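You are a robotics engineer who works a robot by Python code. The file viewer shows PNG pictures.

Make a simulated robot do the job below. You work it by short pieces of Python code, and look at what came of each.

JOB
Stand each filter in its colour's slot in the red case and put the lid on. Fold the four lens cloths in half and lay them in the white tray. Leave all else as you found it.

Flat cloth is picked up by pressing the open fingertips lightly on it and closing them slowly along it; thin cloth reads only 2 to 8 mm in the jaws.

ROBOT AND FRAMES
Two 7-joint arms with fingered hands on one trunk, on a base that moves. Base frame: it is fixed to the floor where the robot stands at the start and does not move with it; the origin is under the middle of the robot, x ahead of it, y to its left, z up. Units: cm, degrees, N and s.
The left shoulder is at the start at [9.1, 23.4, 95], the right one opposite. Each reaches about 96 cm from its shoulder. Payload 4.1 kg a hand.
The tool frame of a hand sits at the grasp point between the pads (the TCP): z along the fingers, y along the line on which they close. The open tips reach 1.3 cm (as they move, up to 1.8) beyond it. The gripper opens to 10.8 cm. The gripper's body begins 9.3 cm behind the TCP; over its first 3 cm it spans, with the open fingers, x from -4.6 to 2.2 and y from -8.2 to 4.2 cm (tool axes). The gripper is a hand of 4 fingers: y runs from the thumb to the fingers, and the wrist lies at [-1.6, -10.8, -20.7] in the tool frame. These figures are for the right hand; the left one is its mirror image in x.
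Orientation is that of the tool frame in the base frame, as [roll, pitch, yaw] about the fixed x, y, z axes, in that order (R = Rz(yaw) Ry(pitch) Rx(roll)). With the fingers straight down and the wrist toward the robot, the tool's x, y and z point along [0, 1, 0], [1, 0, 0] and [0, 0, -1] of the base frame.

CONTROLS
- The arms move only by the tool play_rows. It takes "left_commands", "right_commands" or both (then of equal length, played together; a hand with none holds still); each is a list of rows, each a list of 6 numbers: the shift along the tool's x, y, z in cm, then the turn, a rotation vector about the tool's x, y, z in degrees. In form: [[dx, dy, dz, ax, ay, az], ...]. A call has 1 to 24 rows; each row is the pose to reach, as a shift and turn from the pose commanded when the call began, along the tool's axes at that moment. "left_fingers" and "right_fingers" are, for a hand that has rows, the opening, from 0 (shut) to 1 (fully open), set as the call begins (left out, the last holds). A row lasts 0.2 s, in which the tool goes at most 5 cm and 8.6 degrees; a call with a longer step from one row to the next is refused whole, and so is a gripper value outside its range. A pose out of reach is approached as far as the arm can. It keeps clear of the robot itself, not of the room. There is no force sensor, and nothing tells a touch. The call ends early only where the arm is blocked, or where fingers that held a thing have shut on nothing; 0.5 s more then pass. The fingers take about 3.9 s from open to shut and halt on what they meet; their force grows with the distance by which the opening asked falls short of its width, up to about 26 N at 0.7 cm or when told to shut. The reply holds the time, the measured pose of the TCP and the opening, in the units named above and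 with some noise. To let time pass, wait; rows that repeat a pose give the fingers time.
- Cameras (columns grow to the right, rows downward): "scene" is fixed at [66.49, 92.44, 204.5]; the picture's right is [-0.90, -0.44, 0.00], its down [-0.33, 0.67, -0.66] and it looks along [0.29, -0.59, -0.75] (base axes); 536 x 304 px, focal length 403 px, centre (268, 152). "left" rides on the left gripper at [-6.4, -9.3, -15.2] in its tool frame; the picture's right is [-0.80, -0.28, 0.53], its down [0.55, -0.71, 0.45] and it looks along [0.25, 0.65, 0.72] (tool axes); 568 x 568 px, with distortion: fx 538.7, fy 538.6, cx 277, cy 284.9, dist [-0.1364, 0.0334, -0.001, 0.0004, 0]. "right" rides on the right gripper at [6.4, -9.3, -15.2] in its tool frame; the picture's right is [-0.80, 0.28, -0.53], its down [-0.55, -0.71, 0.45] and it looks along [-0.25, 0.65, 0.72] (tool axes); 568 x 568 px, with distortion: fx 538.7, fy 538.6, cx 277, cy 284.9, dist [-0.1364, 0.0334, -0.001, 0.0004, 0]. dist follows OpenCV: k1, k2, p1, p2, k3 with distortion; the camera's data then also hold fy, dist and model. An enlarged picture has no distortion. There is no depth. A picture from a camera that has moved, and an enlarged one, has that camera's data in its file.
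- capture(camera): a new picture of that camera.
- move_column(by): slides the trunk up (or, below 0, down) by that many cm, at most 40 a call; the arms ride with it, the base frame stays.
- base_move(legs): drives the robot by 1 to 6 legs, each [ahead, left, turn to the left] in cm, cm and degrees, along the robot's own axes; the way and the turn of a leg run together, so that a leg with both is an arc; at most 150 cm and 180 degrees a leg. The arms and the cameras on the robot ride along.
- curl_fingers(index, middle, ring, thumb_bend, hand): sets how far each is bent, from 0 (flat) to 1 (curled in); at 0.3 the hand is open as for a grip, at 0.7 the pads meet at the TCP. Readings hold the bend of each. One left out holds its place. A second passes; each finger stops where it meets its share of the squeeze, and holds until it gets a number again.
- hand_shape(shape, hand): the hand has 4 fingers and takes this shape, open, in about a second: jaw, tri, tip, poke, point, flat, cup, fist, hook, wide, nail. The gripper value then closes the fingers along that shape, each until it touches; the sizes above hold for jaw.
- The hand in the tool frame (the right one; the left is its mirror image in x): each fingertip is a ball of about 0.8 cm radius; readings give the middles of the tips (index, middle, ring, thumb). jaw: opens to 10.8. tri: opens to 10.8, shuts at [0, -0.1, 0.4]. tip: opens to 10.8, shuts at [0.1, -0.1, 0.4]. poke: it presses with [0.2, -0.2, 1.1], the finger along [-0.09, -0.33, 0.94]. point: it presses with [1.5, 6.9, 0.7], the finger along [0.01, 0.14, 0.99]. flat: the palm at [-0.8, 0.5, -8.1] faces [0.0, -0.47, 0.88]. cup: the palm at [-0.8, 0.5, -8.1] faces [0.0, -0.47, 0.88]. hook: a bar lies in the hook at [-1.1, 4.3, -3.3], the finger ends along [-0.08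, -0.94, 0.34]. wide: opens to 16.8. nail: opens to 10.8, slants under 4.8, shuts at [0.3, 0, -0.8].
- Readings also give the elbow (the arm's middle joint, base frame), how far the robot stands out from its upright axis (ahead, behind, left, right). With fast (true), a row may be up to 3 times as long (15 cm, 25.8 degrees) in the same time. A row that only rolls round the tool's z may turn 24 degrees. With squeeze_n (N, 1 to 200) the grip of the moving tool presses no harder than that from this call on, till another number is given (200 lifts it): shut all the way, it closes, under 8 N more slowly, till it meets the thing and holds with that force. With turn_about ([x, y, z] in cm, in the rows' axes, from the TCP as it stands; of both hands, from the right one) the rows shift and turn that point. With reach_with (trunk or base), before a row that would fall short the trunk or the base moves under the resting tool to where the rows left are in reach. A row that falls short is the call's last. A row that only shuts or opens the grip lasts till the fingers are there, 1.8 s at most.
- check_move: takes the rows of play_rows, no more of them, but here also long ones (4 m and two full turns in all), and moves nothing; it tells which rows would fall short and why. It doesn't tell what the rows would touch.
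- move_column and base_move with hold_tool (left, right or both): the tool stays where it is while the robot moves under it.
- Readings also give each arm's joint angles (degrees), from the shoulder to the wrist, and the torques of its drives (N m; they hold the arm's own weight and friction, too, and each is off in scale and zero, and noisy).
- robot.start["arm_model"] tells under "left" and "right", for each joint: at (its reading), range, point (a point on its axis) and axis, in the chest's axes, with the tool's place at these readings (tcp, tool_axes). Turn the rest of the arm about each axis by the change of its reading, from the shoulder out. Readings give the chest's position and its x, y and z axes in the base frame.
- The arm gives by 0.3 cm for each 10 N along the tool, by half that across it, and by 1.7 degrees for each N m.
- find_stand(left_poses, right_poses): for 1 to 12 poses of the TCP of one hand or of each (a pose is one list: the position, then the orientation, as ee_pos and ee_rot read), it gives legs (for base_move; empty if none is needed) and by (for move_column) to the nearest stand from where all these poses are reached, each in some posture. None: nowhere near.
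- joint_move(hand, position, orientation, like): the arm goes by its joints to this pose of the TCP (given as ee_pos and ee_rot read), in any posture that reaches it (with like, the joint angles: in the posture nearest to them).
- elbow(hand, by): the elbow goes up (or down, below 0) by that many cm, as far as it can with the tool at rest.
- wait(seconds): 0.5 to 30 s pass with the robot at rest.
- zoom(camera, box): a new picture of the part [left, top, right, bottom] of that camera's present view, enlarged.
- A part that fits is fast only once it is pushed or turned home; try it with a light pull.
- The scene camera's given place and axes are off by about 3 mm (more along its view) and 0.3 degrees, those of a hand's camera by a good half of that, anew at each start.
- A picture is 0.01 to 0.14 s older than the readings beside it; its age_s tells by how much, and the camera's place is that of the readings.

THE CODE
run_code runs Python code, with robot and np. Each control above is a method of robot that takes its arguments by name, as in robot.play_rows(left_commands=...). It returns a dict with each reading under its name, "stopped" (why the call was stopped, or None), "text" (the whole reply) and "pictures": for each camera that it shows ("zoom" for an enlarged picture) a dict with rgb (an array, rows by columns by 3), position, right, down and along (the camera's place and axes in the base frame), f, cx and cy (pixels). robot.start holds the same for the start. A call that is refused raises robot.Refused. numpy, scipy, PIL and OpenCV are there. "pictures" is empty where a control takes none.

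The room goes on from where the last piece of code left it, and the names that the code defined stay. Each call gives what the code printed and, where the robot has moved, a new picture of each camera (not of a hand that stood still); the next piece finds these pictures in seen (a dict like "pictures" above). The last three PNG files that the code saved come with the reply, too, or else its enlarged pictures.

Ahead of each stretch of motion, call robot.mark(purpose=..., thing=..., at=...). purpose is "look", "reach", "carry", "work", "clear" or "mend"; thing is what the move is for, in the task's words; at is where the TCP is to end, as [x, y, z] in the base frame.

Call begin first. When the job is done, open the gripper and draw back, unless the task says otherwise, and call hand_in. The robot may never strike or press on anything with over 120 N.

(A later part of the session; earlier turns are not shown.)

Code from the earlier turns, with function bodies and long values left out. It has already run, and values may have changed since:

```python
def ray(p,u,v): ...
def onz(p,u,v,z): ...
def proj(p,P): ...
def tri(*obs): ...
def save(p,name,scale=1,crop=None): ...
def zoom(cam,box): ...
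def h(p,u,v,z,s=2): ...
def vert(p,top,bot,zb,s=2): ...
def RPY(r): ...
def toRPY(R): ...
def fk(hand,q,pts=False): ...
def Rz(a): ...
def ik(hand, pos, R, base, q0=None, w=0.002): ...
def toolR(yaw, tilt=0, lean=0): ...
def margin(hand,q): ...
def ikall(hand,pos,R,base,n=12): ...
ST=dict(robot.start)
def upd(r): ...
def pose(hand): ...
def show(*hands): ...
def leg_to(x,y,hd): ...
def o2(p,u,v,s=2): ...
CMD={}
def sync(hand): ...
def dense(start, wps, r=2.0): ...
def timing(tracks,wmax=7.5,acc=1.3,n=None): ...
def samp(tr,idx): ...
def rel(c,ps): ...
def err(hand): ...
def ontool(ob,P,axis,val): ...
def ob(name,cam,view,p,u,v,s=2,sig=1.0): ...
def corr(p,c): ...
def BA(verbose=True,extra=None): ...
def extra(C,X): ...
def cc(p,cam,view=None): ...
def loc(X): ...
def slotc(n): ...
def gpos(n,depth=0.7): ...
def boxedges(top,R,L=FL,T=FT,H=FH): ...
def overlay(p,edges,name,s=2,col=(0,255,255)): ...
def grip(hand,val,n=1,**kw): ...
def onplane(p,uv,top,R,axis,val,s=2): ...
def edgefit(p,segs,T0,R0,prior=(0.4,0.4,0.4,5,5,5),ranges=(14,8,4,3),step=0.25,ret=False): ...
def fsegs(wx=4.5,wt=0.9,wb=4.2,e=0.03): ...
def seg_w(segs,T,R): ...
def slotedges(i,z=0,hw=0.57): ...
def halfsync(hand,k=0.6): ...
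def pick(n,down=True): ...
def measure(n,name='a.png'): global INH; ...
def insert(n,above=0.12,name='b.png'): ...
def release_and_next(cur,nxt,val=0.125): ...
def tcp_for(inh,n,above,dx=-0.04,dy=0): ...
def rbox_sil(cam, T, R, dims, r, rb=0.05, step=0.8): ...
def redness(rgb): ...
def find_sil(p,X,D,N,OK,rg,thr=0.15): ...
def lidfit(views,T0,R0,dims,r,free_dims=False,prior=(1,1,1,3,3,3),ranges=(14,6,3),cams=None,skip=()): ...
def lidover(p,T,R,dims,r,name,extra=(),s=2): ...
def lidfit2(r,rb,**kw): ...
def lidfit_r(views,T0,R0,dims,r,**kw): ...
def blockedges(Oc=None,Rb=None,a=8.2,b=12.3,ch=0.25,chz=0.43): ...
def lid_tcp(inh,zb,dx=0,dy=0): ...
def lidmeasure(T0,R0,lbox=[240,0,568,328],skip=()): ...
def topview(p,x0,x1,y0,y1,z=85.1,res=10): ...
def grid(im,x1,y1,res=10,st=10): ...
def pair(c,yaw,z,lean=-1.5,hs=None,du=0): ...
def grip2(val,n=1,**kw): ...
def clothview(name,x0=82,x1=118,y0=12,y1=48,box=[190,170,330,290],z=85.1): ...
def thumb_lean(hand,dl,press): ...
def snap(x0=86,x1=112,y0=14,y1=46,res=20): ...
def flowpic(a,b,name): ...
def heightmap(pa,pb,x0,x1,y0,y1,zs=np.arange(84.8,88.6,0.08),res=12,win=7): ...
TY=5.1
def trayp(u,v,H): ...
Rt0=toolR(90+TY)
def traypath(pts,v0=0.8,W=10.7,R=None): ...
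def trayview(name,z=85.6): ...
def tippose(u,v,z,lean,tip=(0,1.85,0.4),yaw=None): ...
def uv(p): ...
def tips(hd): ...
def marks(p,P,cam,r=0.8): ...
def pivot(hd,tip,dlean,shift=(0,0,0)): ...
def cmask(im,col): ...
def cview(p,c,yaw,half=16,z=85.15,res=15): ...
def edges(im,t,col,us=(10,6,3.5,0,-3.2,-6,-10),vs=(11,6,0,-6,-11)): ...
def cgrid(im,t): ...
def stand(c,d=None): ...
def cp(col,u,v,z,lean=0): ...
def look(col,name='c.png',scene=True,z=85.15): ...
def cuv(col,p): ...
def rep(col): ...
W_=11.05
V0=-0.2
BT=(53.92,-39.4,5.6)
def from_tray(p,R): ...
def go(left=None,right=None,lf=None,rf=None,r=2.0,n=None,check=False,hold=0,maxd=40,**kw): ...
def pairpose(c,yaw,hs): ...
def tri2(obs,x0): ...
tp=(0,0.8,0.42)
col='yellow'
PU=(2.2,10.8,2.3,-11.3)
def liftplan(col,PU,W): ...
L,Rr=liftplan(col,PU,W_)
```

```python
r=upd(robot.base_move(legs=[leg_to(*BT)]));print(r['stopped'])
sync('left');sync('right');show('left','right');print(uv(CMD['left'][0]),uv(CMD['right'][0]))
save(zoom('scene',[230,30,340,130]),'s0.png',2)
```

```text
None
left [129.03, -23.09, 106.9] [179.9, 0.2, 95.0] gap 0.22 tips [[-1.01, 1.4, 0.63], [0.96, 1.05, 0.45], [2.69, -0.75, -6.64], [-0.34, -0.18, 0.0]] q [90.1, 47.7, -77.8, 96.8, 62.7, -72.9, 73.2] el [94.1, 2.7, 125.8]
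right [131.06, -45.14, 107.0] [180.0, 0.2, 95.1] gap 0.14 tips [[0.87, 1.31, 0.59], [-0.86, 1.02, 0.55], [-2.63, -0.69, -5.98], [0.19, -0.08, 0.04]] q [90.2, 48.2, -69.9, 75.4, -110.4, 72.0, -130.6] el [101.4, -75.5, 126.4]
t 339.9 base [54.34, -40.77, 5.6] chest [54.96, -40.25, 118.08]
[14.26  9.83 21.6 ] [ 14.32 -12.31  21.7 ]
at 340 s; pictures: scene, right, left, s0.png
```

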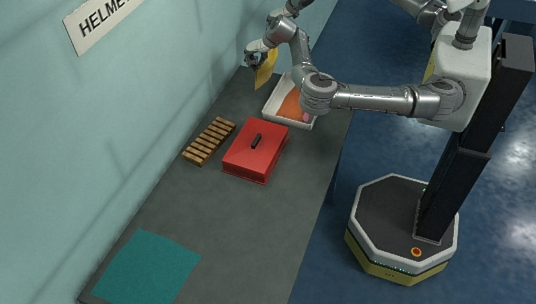

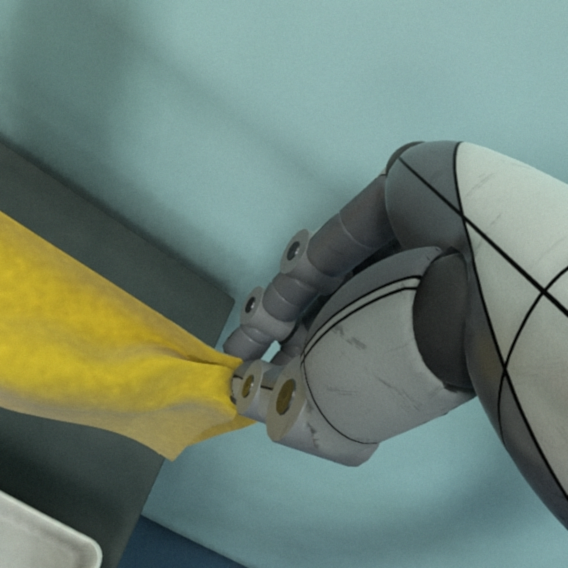

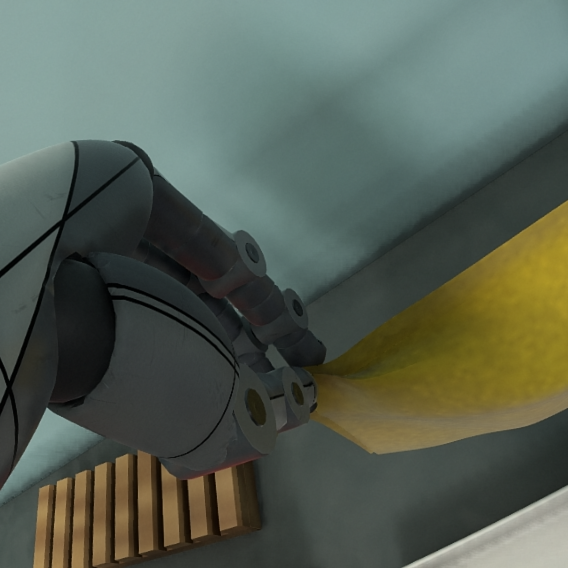

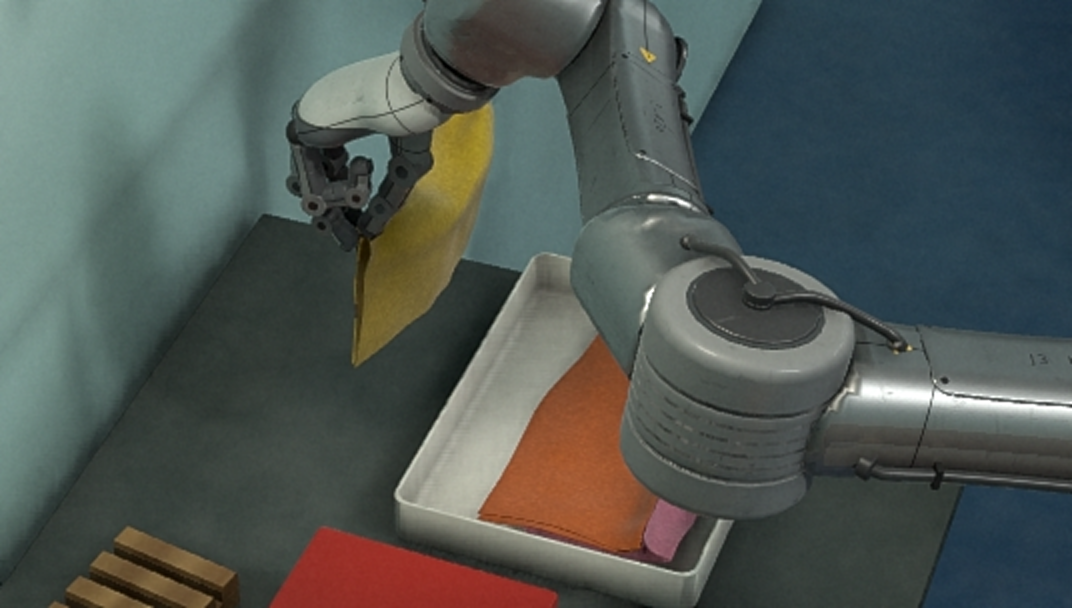

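```python
a,b=traypath([(14.5,16.0,1.9,1.5),(14.2,11.9,1.3,1.5),(8.8,10.4,1.3,2.0),(4.0,8.6,1.2)],v0=V0,W=W_)
go(left=a,right=b);print(err('left'),err('right'))
save(zoom('scene',[245,55,335,130]),'s0.png',2)
```

```text
(array([ 0.  , -0.09,  0.1 ]), array([ 0.2 ,  0.02, -0.1 ])) (array([ 0.02, -0.1 ,  0.  ]), array([-0.19, -0.12,  0.  ]))
at 345 s; pictures: scene, right, left, s0.png
```

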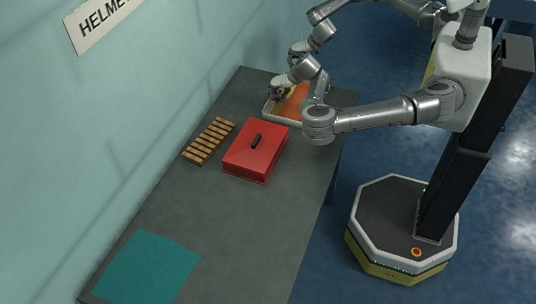

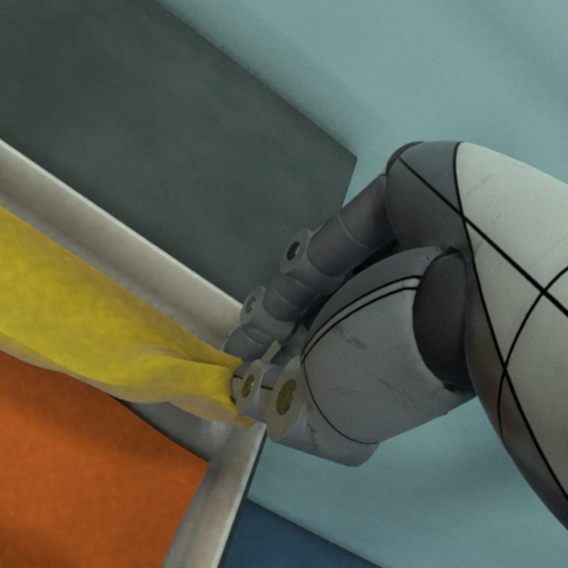

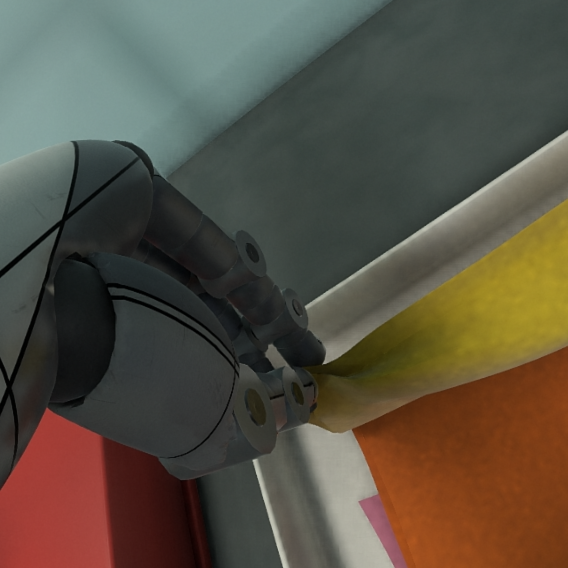

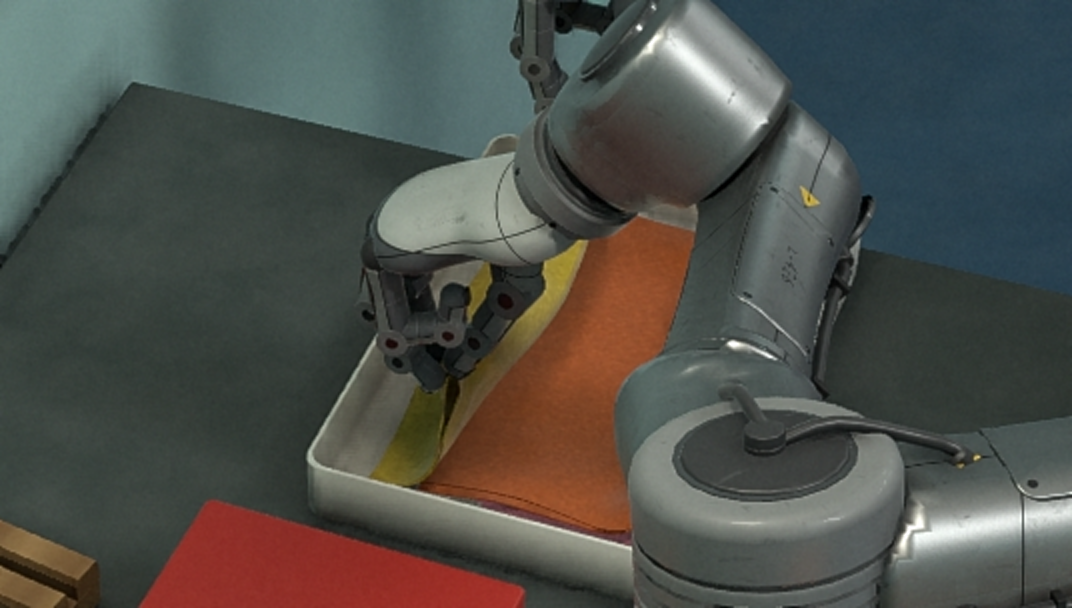

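```python
a,b=traypath([(1.0,6.3,1.2,1.5,3),(-2.0,3.6,1.1,0.5,10)],v0=V0,W=W_)
go(left=a,right=b);print(err('left'),err('right'))
trayview('t.png',z=86.0)
save(zoom('scene',[255,70,325,130]),'s0.png',2)
```

```text
(array([-0.  , -0.17,  0.04]), array([ 0.1 ,  0.01, -0.1 ])) (array([ 0.02, -0.08, -0.06]), array([ 0.2 ,  0.02, -0.1 ]))
at 347 s; pictures: scene, right, left, t.png, s0.png
```

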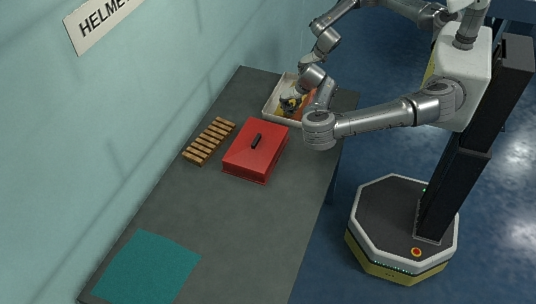

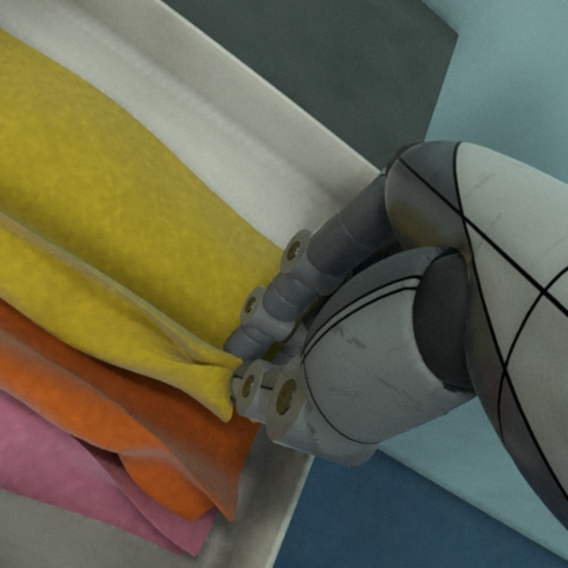

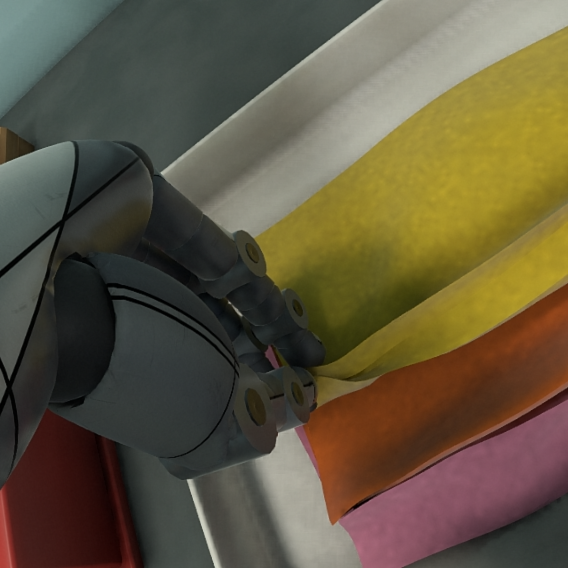

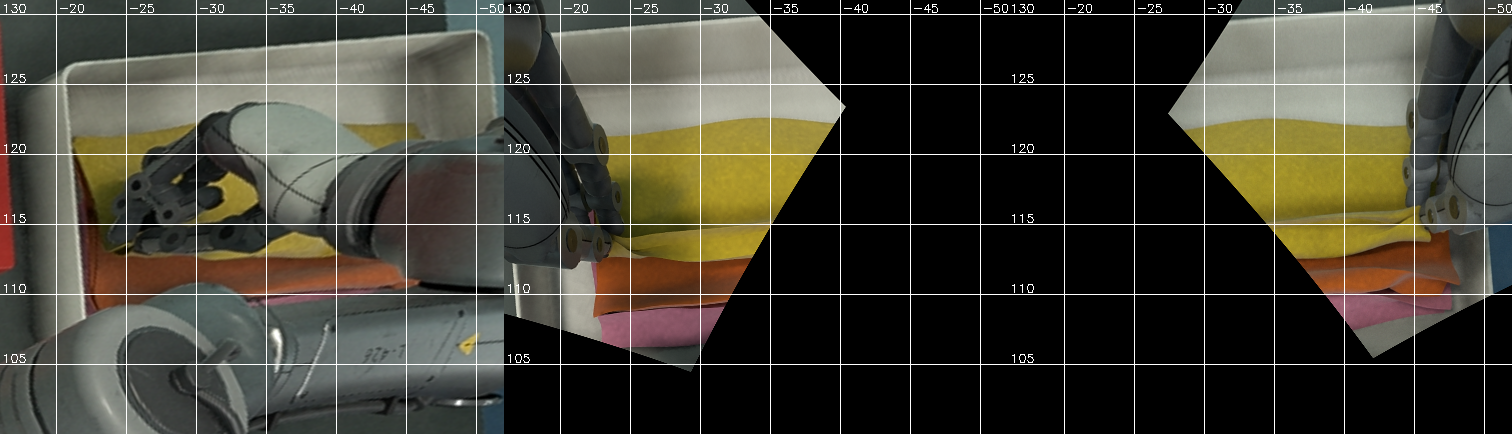

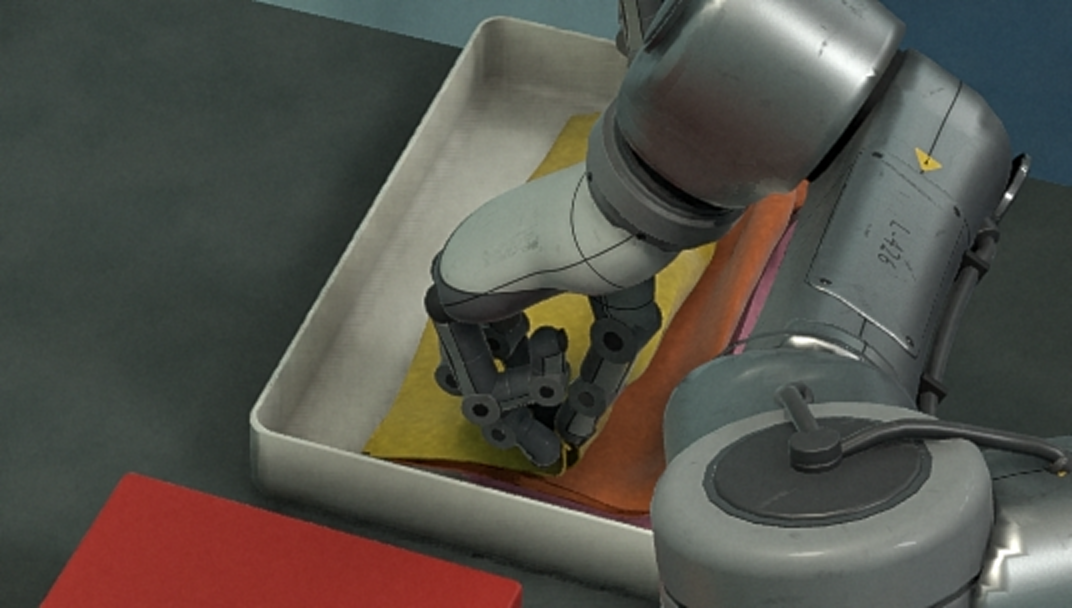

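```python
robot.mark(purpose='clear',thing='yellow lens cloth',at=[float(x) for x in trayp(-3,V0-W_,13)])
for hd in('left','right'): upd(robot.curl_fingers(thumb_bend=0.34,hand=hd))
for hd in('left','right'): print([uv(t).tolist() for t in tips(hd)[[0,1,3]]],ST[hd+'_bend'],err(hd))
trayview('t.png',z=86.0)
save(zoom('scene',[255,70,325,130]),'s0.png',2)
```

```text
[[-1.25, 9.84, 3.17], [-1.26, 11.67, 3.15], [-7.53, 11.46, 4.35]] [0.7, 0.7, 0.99, 0.34] (array([ 0.01, -0.15,  0.06]), array([ 0.1 ,  0.01, -0.1 ]))
[[-1.25, -10.59, 3.1], [-1.35, -12.19, 2.92], [-7.56, -12.07, 4.24]] [0.7, 0.69, 0.95, 0.34] (array([ 0.03, -0.07, -0.04]), array([ 0.2 ,  0.02, -0.1 ]))
at 349 s; pictures: scene, right, left, t.png, s0.png
```

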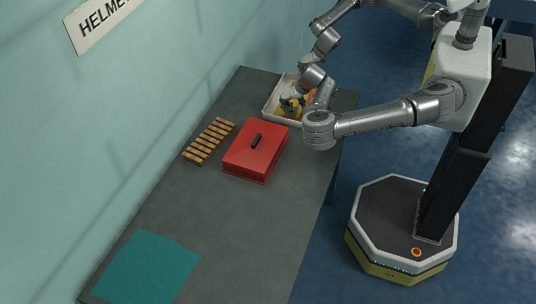

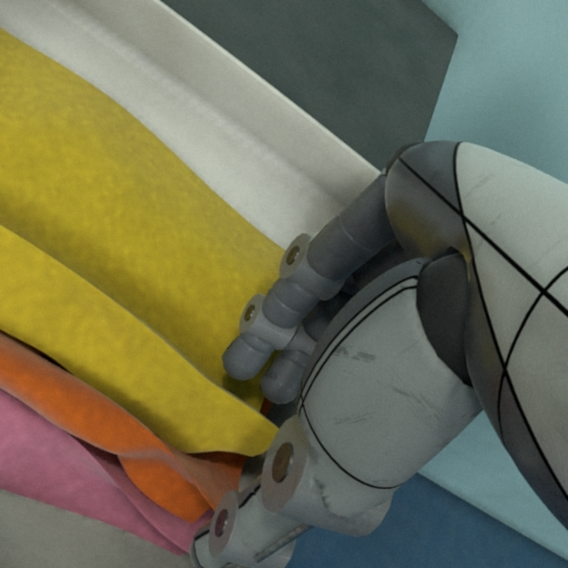

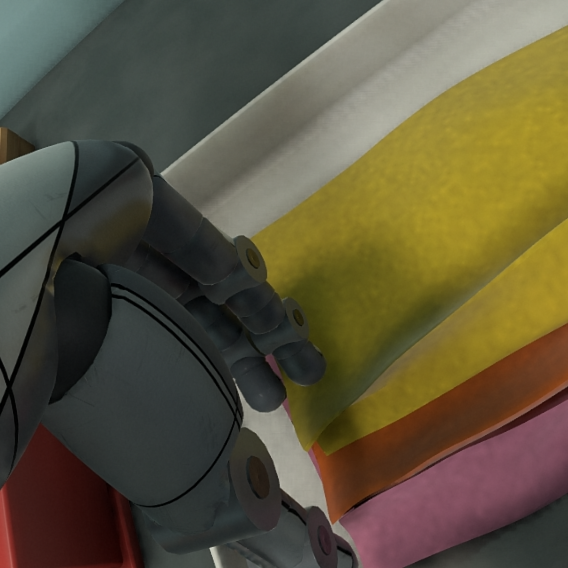

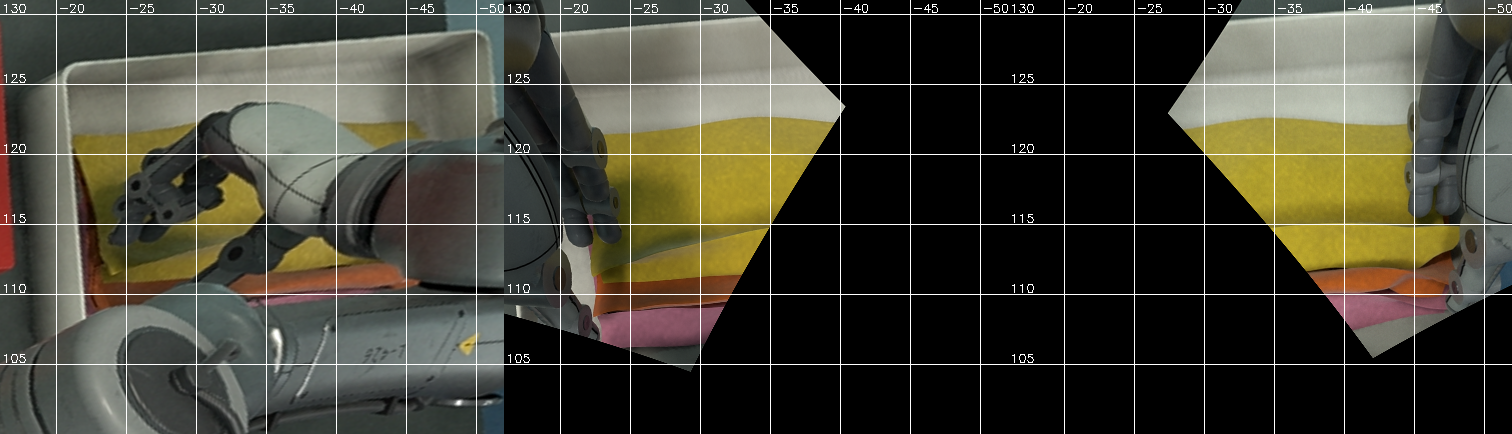

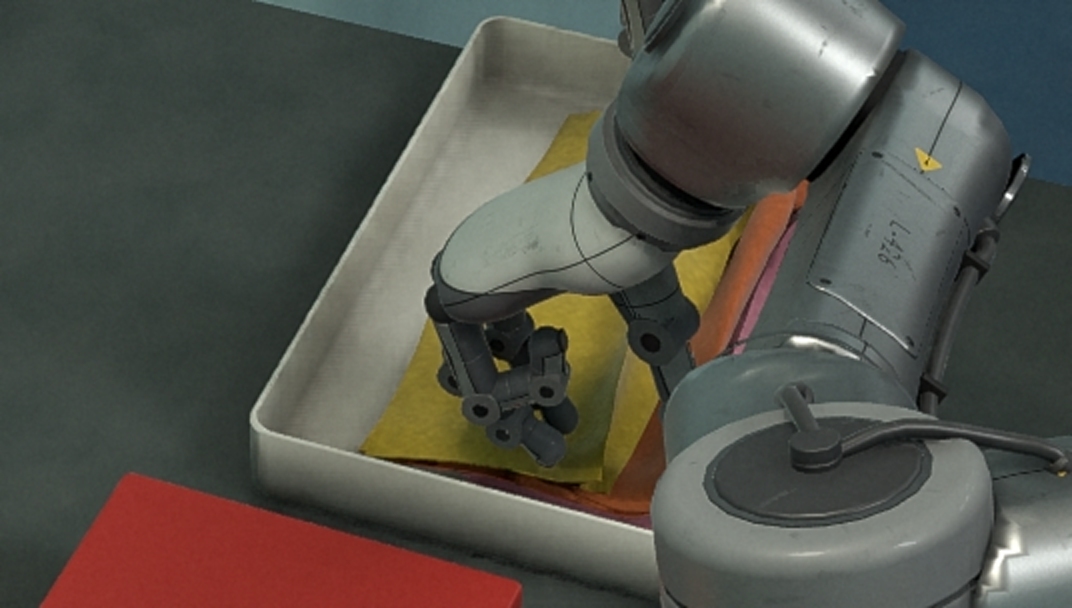

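```python
L=[(*tippose(-3.6,V0+W_-0.4,88.5,14,tp),0.7,0.3),(*tippose(-4.2,V0+W_,91,14,tp),1.3,1.0),(trayp(-3,V0+W_,13),toolR(90+TY,0,5),2.2)]
Rr=[(*tippose(-3.9,V0-W_+0.4,88.5,14,tp),0.7,0.3),(*tippose(-4.4,V0-W_,91,14,tp),1.3,1.0),(trayp(-3,V0-W_,13),toolR(90+TY,0,5),2.2)]
go(left=L,right=Rr)
trayview('t.png',z=86.0)
save(zoom('scene',[255,70,325,130]),'s0.png',2)
```

```text
at 352 s; pictures: scene, right, left, t.png, s0.png
```

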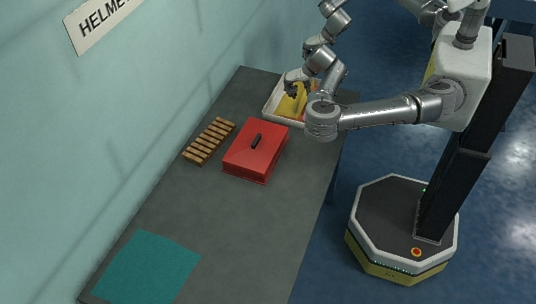

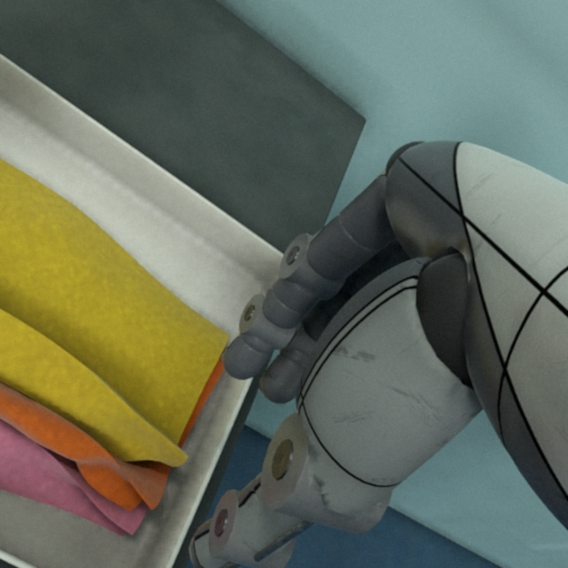

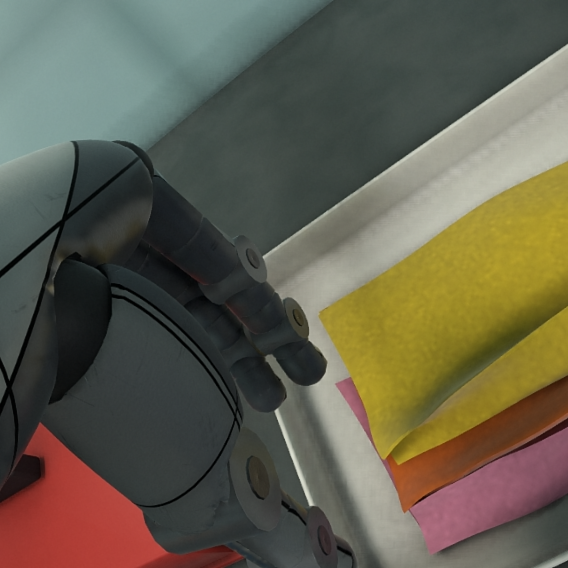

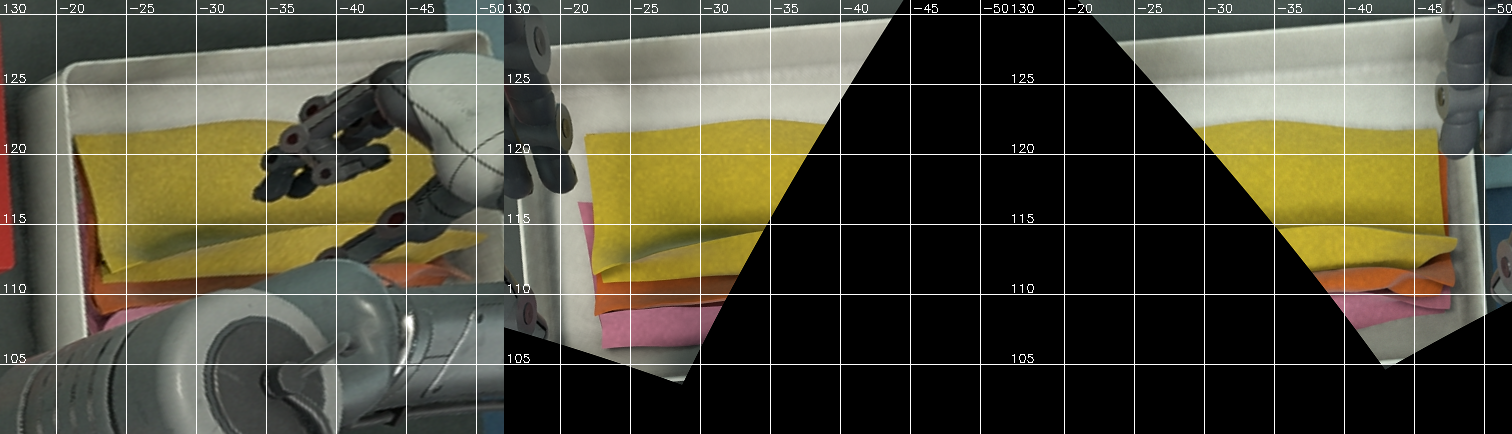

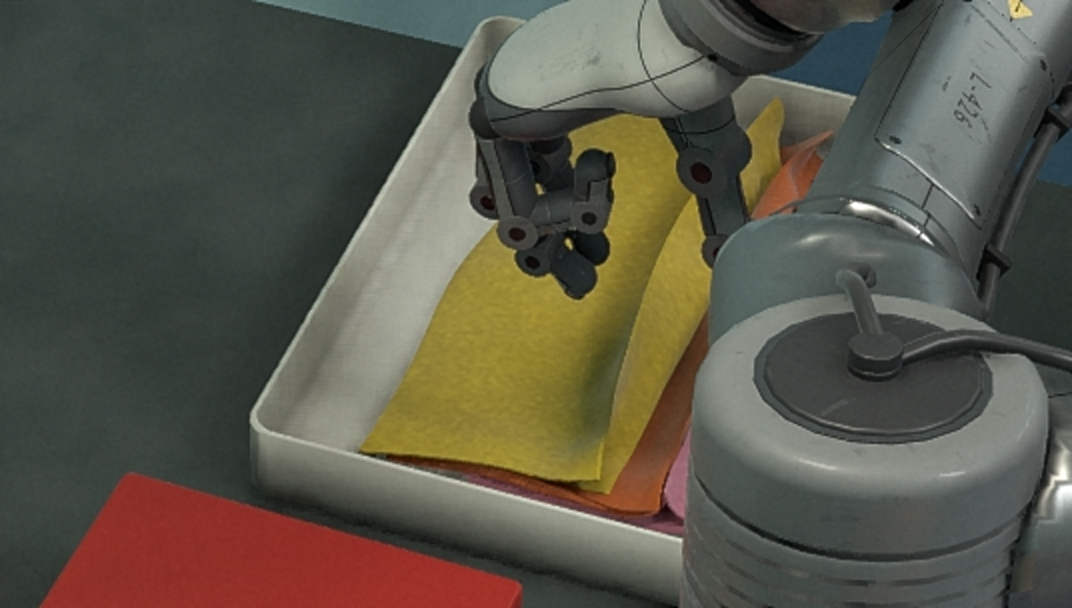

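```python
vv=-7.0
Rr=[(*tippose(1.8,vv,90.0,16,tp),2.0,1.0),(*tippose(1.2,vv,87.65,18,tp),0.9,0.5),(*tippose(-3.0,vv,87.7,20,tp),0.8,0.5),(*tippose(-4.6,vv,88.3,20,tp),0.7)]
rr=go(right=Rr,check=True)
assert 'every row is in reach' in rr['text']
robot.mark(purpose='work',thing='yellow lens cloth',at=[float(x) for x in Rr[-1][0]])
go(right=Rr);print(err('right'))
trayview('t.png',z=86.0)
save(zoom('scene',[255,70,325,130]),'s0.png',2)
```

```text
17 rows; every row is in reach
right fingertips at the last pose, as now bent (base frame): [[111.7, -40.8, 88.3], [111.8, -42.5, 88.2], [112.7, -44.3, 94.8], [105.8, -42.9, 90.6]]
(array([-0.  , -0.09, -0.01]), array([ 0.01, -0.1 , -0.  ]))
at 355 s; pictures: scene, right, t.png, s0.png
```

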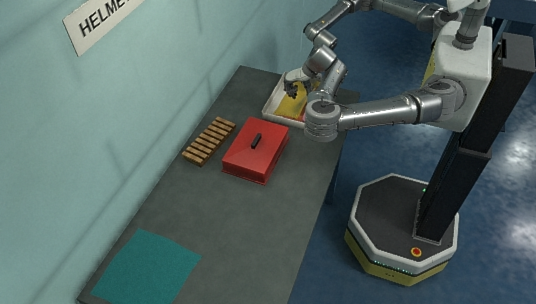

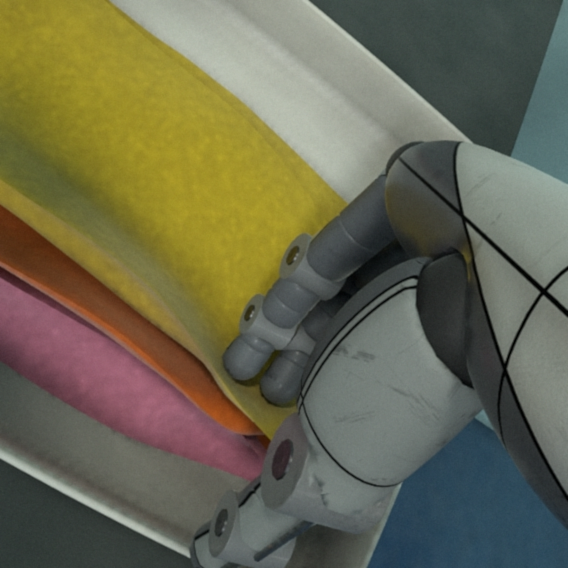

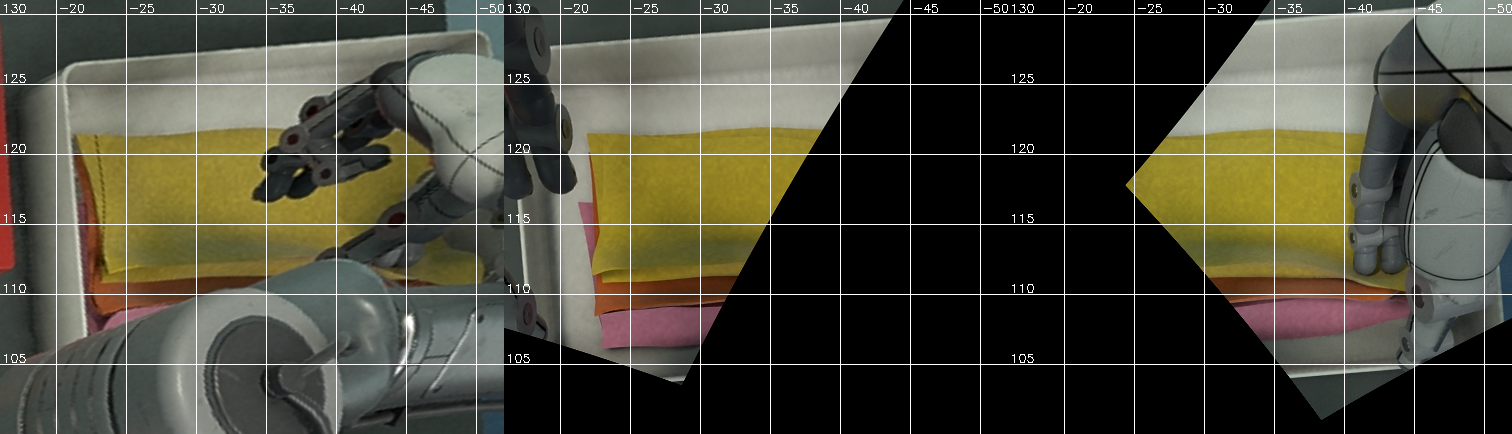

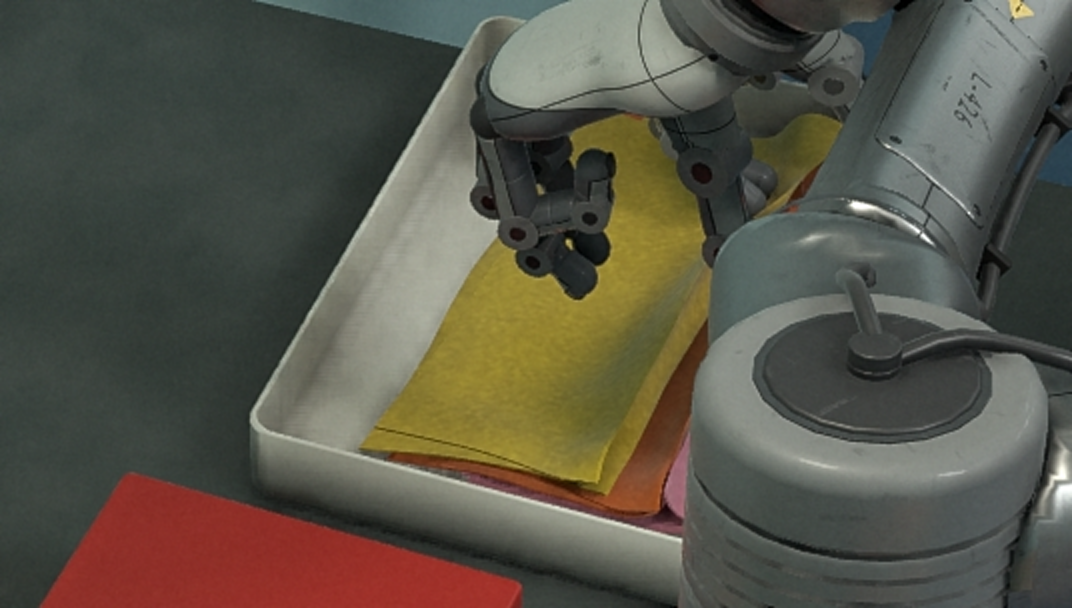

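```python
Rr=[(*tippose(-5.3,vv,88.7,20,tp),0.7,0.4),(*tippose(-5.5,vv-0.5,91.5,16,tp),1.3,1.0),(trayp(-3,V0-W_,13),toolR(90+TY,0,5),2.2)]
robot.mark(purpose='clear',thing='yellow lens cloth',at=[float(x) for x in Rr[-1][0]])
go(right=Rr)
trayview('t.png',z=86.0)
save(zoom('scene',[255,70,325,130]),'s0.png',2)
```

```text
at 358 s; pictures: scene, right, t.png, s0.png
```

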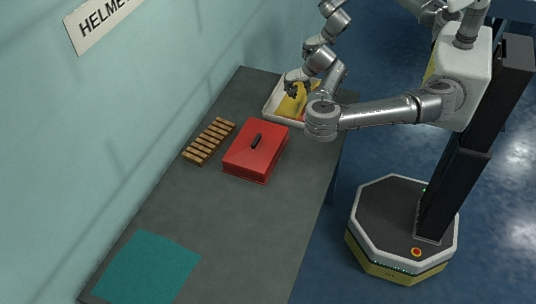

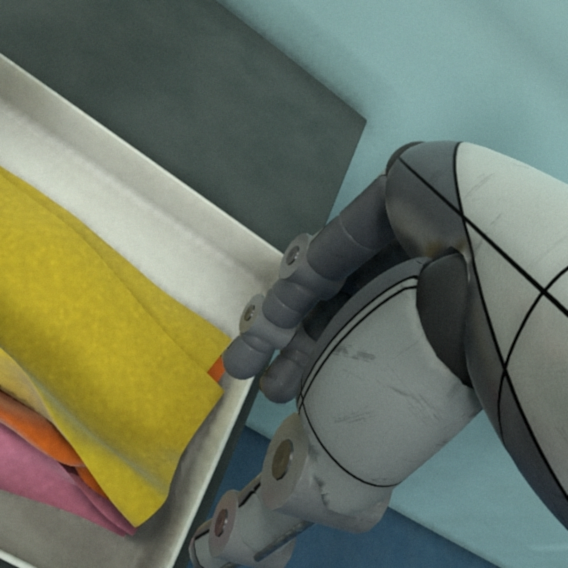

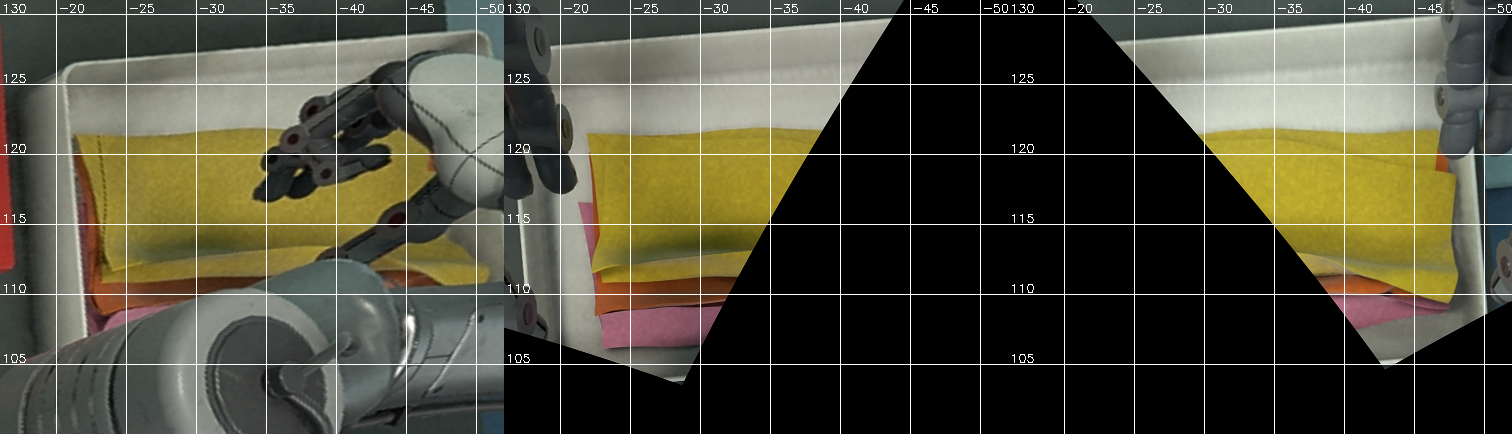

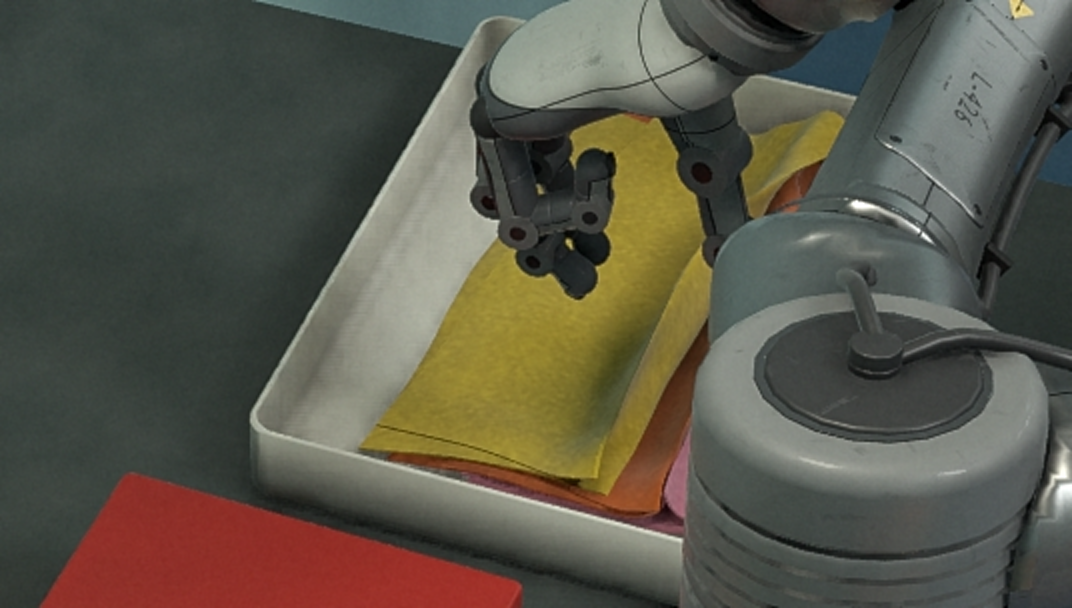

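```python
YW=TY+15
robot.mark(purpose='mend',thing='yellow lens cloth',at=[float(x) for x in trayp(3.8,-10.5,2)])
upd(robot.curl_fingers(thumb_bend=0.5,hand='right'))
Rr=[(*tippose(4.3,-10.3,89.5,12,tp,YW),2.0,1.0),(*tippose(4.55,-10.3,87.4,12,tp,YW),0.9,0.2),(*tippose(4.55,-10.3,86.6,12,tp,YW),0.35)]
rr=go(right=Rr,check=True)
assert 'every row is in reach' in rr['text']
go(right=Rr);print(err('right'),[uv(t).tolist() for t in tips('right')[[0,1,3]]],ST['right_fingertips'])
trayview('t.png',z=86.0)
```

```text
12 rows; every row is in reach
right fingertips at the last pose, as now bent (base frame): [[120.9, -43.4, 86.6], [121.4, -45.0, 86.5], [121.9, -46.7, 93.2], [117.3, -45.8, 87.6]]
(array([ 0.02, -0.04, -0.03]), array([-0.03,  0.09,  0.  ])) [[4.38, -9.63, 1.36], [4.7, -11.2, 1.19], [0.56, -11.67, 2.41]] [[0.73, 0.79, 0.33], [-0.87, 0.73, 0.52], [-2.63, -0.69, -5.98], [-0.25, -3.55, 0.19]]
at 361 s; pictures: scene, right, t.png
```

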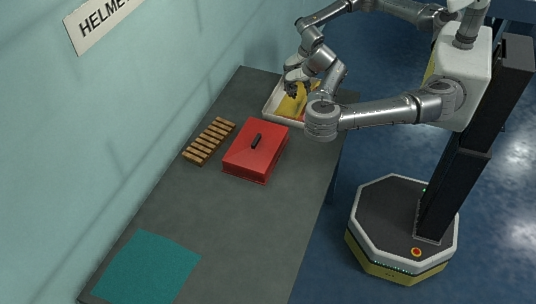

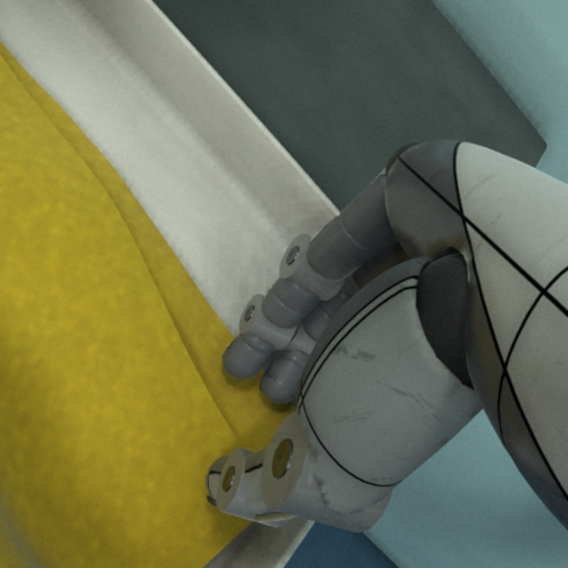

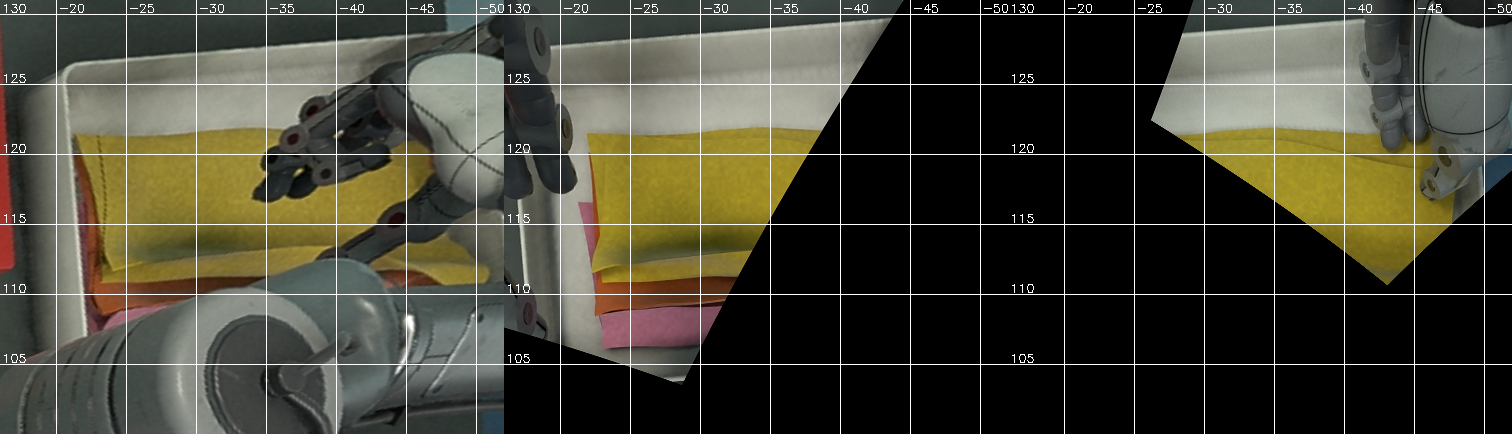

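```python
go(right=[(*tippose(4.55,-10.3,86.2,9,tp,YW),0.3)],n=2)
print(err('right'),[uv(t).tolist() for t in tips('right')[[0,1,3]]])
e0=err('right')[0][2]
for ln in(4.5,2.5,0.5):
    go(right=[(*tippose(4.55,-10.3,86.2,ln,tp,YW),0.3)],n=1)
    print(ln,err('right'),[uv(t).tolist() for t in tips('right')[[0,1,3]]])
    if err('right')[0][2]>e0+0.06: break
save(zoom('right',[100,280,380,560]),'r.png',1.4)
```

```text
(array([-0.02, -0.03,  0.16]), array([ 0.13, -0.06,  0.1 ])) [[4.22, -9.53, 1.11], [4.7, -11.23, 1.04], [0.48, -11.68, 1.96]]
4.5 (array([-0.01, -0.03,  0.19]), array([-0.07,  0.19,  0.1 ])) [[4.22, -9.54, 1.12], [4.71, -11.24, 1.06], [0.43, -11.7, 1.67]]
2.5 (array([-0.03, -0.04,  0.29]), array([0.15, 0.16, 0.2 ])) [[4.19, -9.54, 1.22], [4.72, -11.23, 1.21], [0.39, -11.71, 1.61]]
at 364 s; pictures: scene, right, r.png
```

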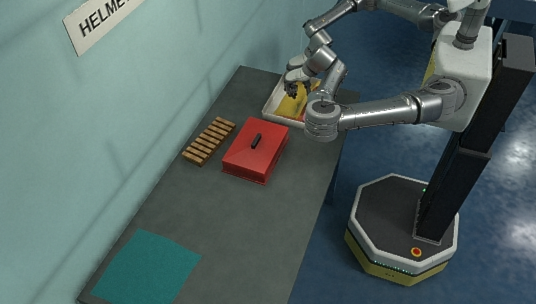

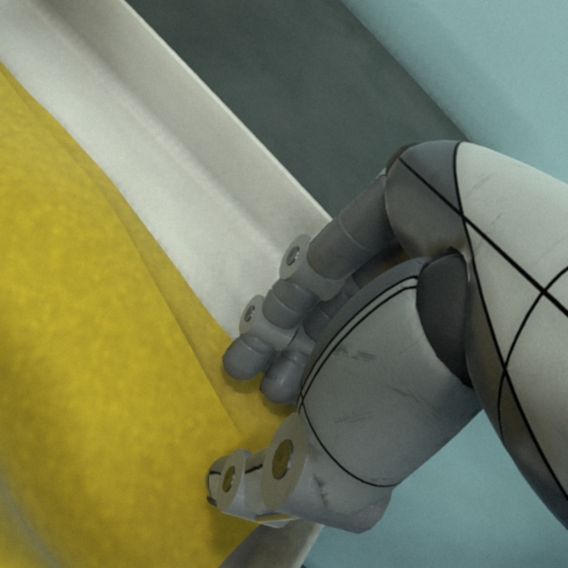

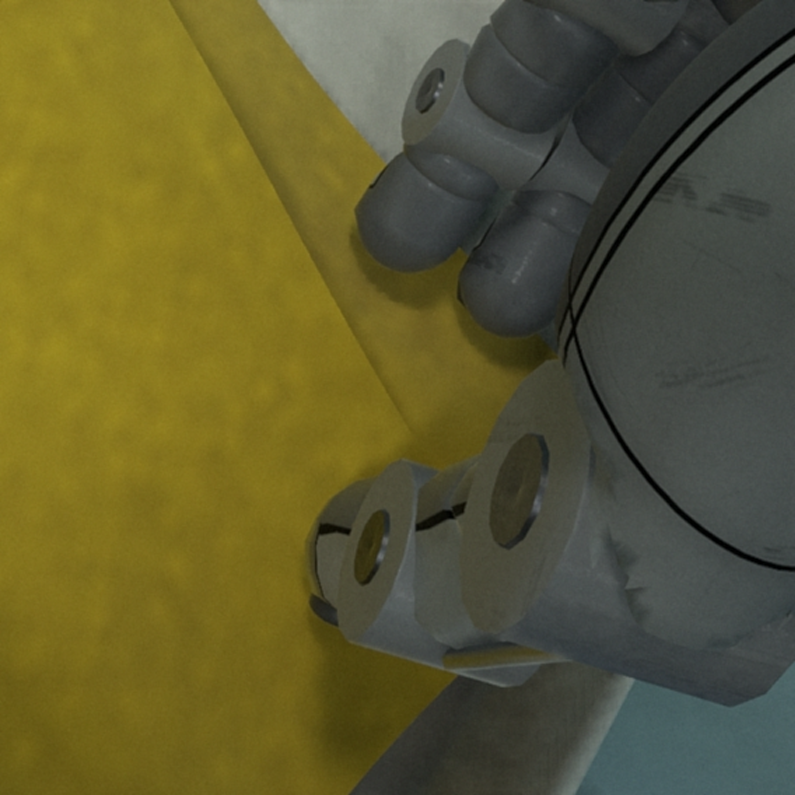

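```python
go(right=[(*tippose(4.55,-10.3,86.14,4.6,tp,YW),0.3)],n=1)
print(err('right'),[uv(t).tolist() for t in tips('right')[[0,1,3]]])
upd(robot.curl_fingers(thumb_bend=0.59,hand='right'))
print(err('right'),[uv(t).tolist() for t in tips('right')[[0,1,3]]],ST['right_bend'])
save(zoom('right',[100,280,380,560]),'r.png',1.4)
trayview('t.png',z=86.0)
```

```text
(array([-0.01, -0.02,  0.25]), array([ 0.13, -0.06,  0.2 ])) [[4.22, -9.52, 1.13], [4.7, -11.24, 1.07], [0.44, -11.69, 1.66]]
(array([-0.09, -0.03,  0.31]), array([0.06, 0.13, 0.2 ])) [[4.25, -9.55, 1.18], [4.79, -11.18, 1.2], [1.15, -11.39, 1.51]] [0.7, 0.7, 0.95, 0.56]
at 365 s; pictures: scene, right, r.png, t.png
```

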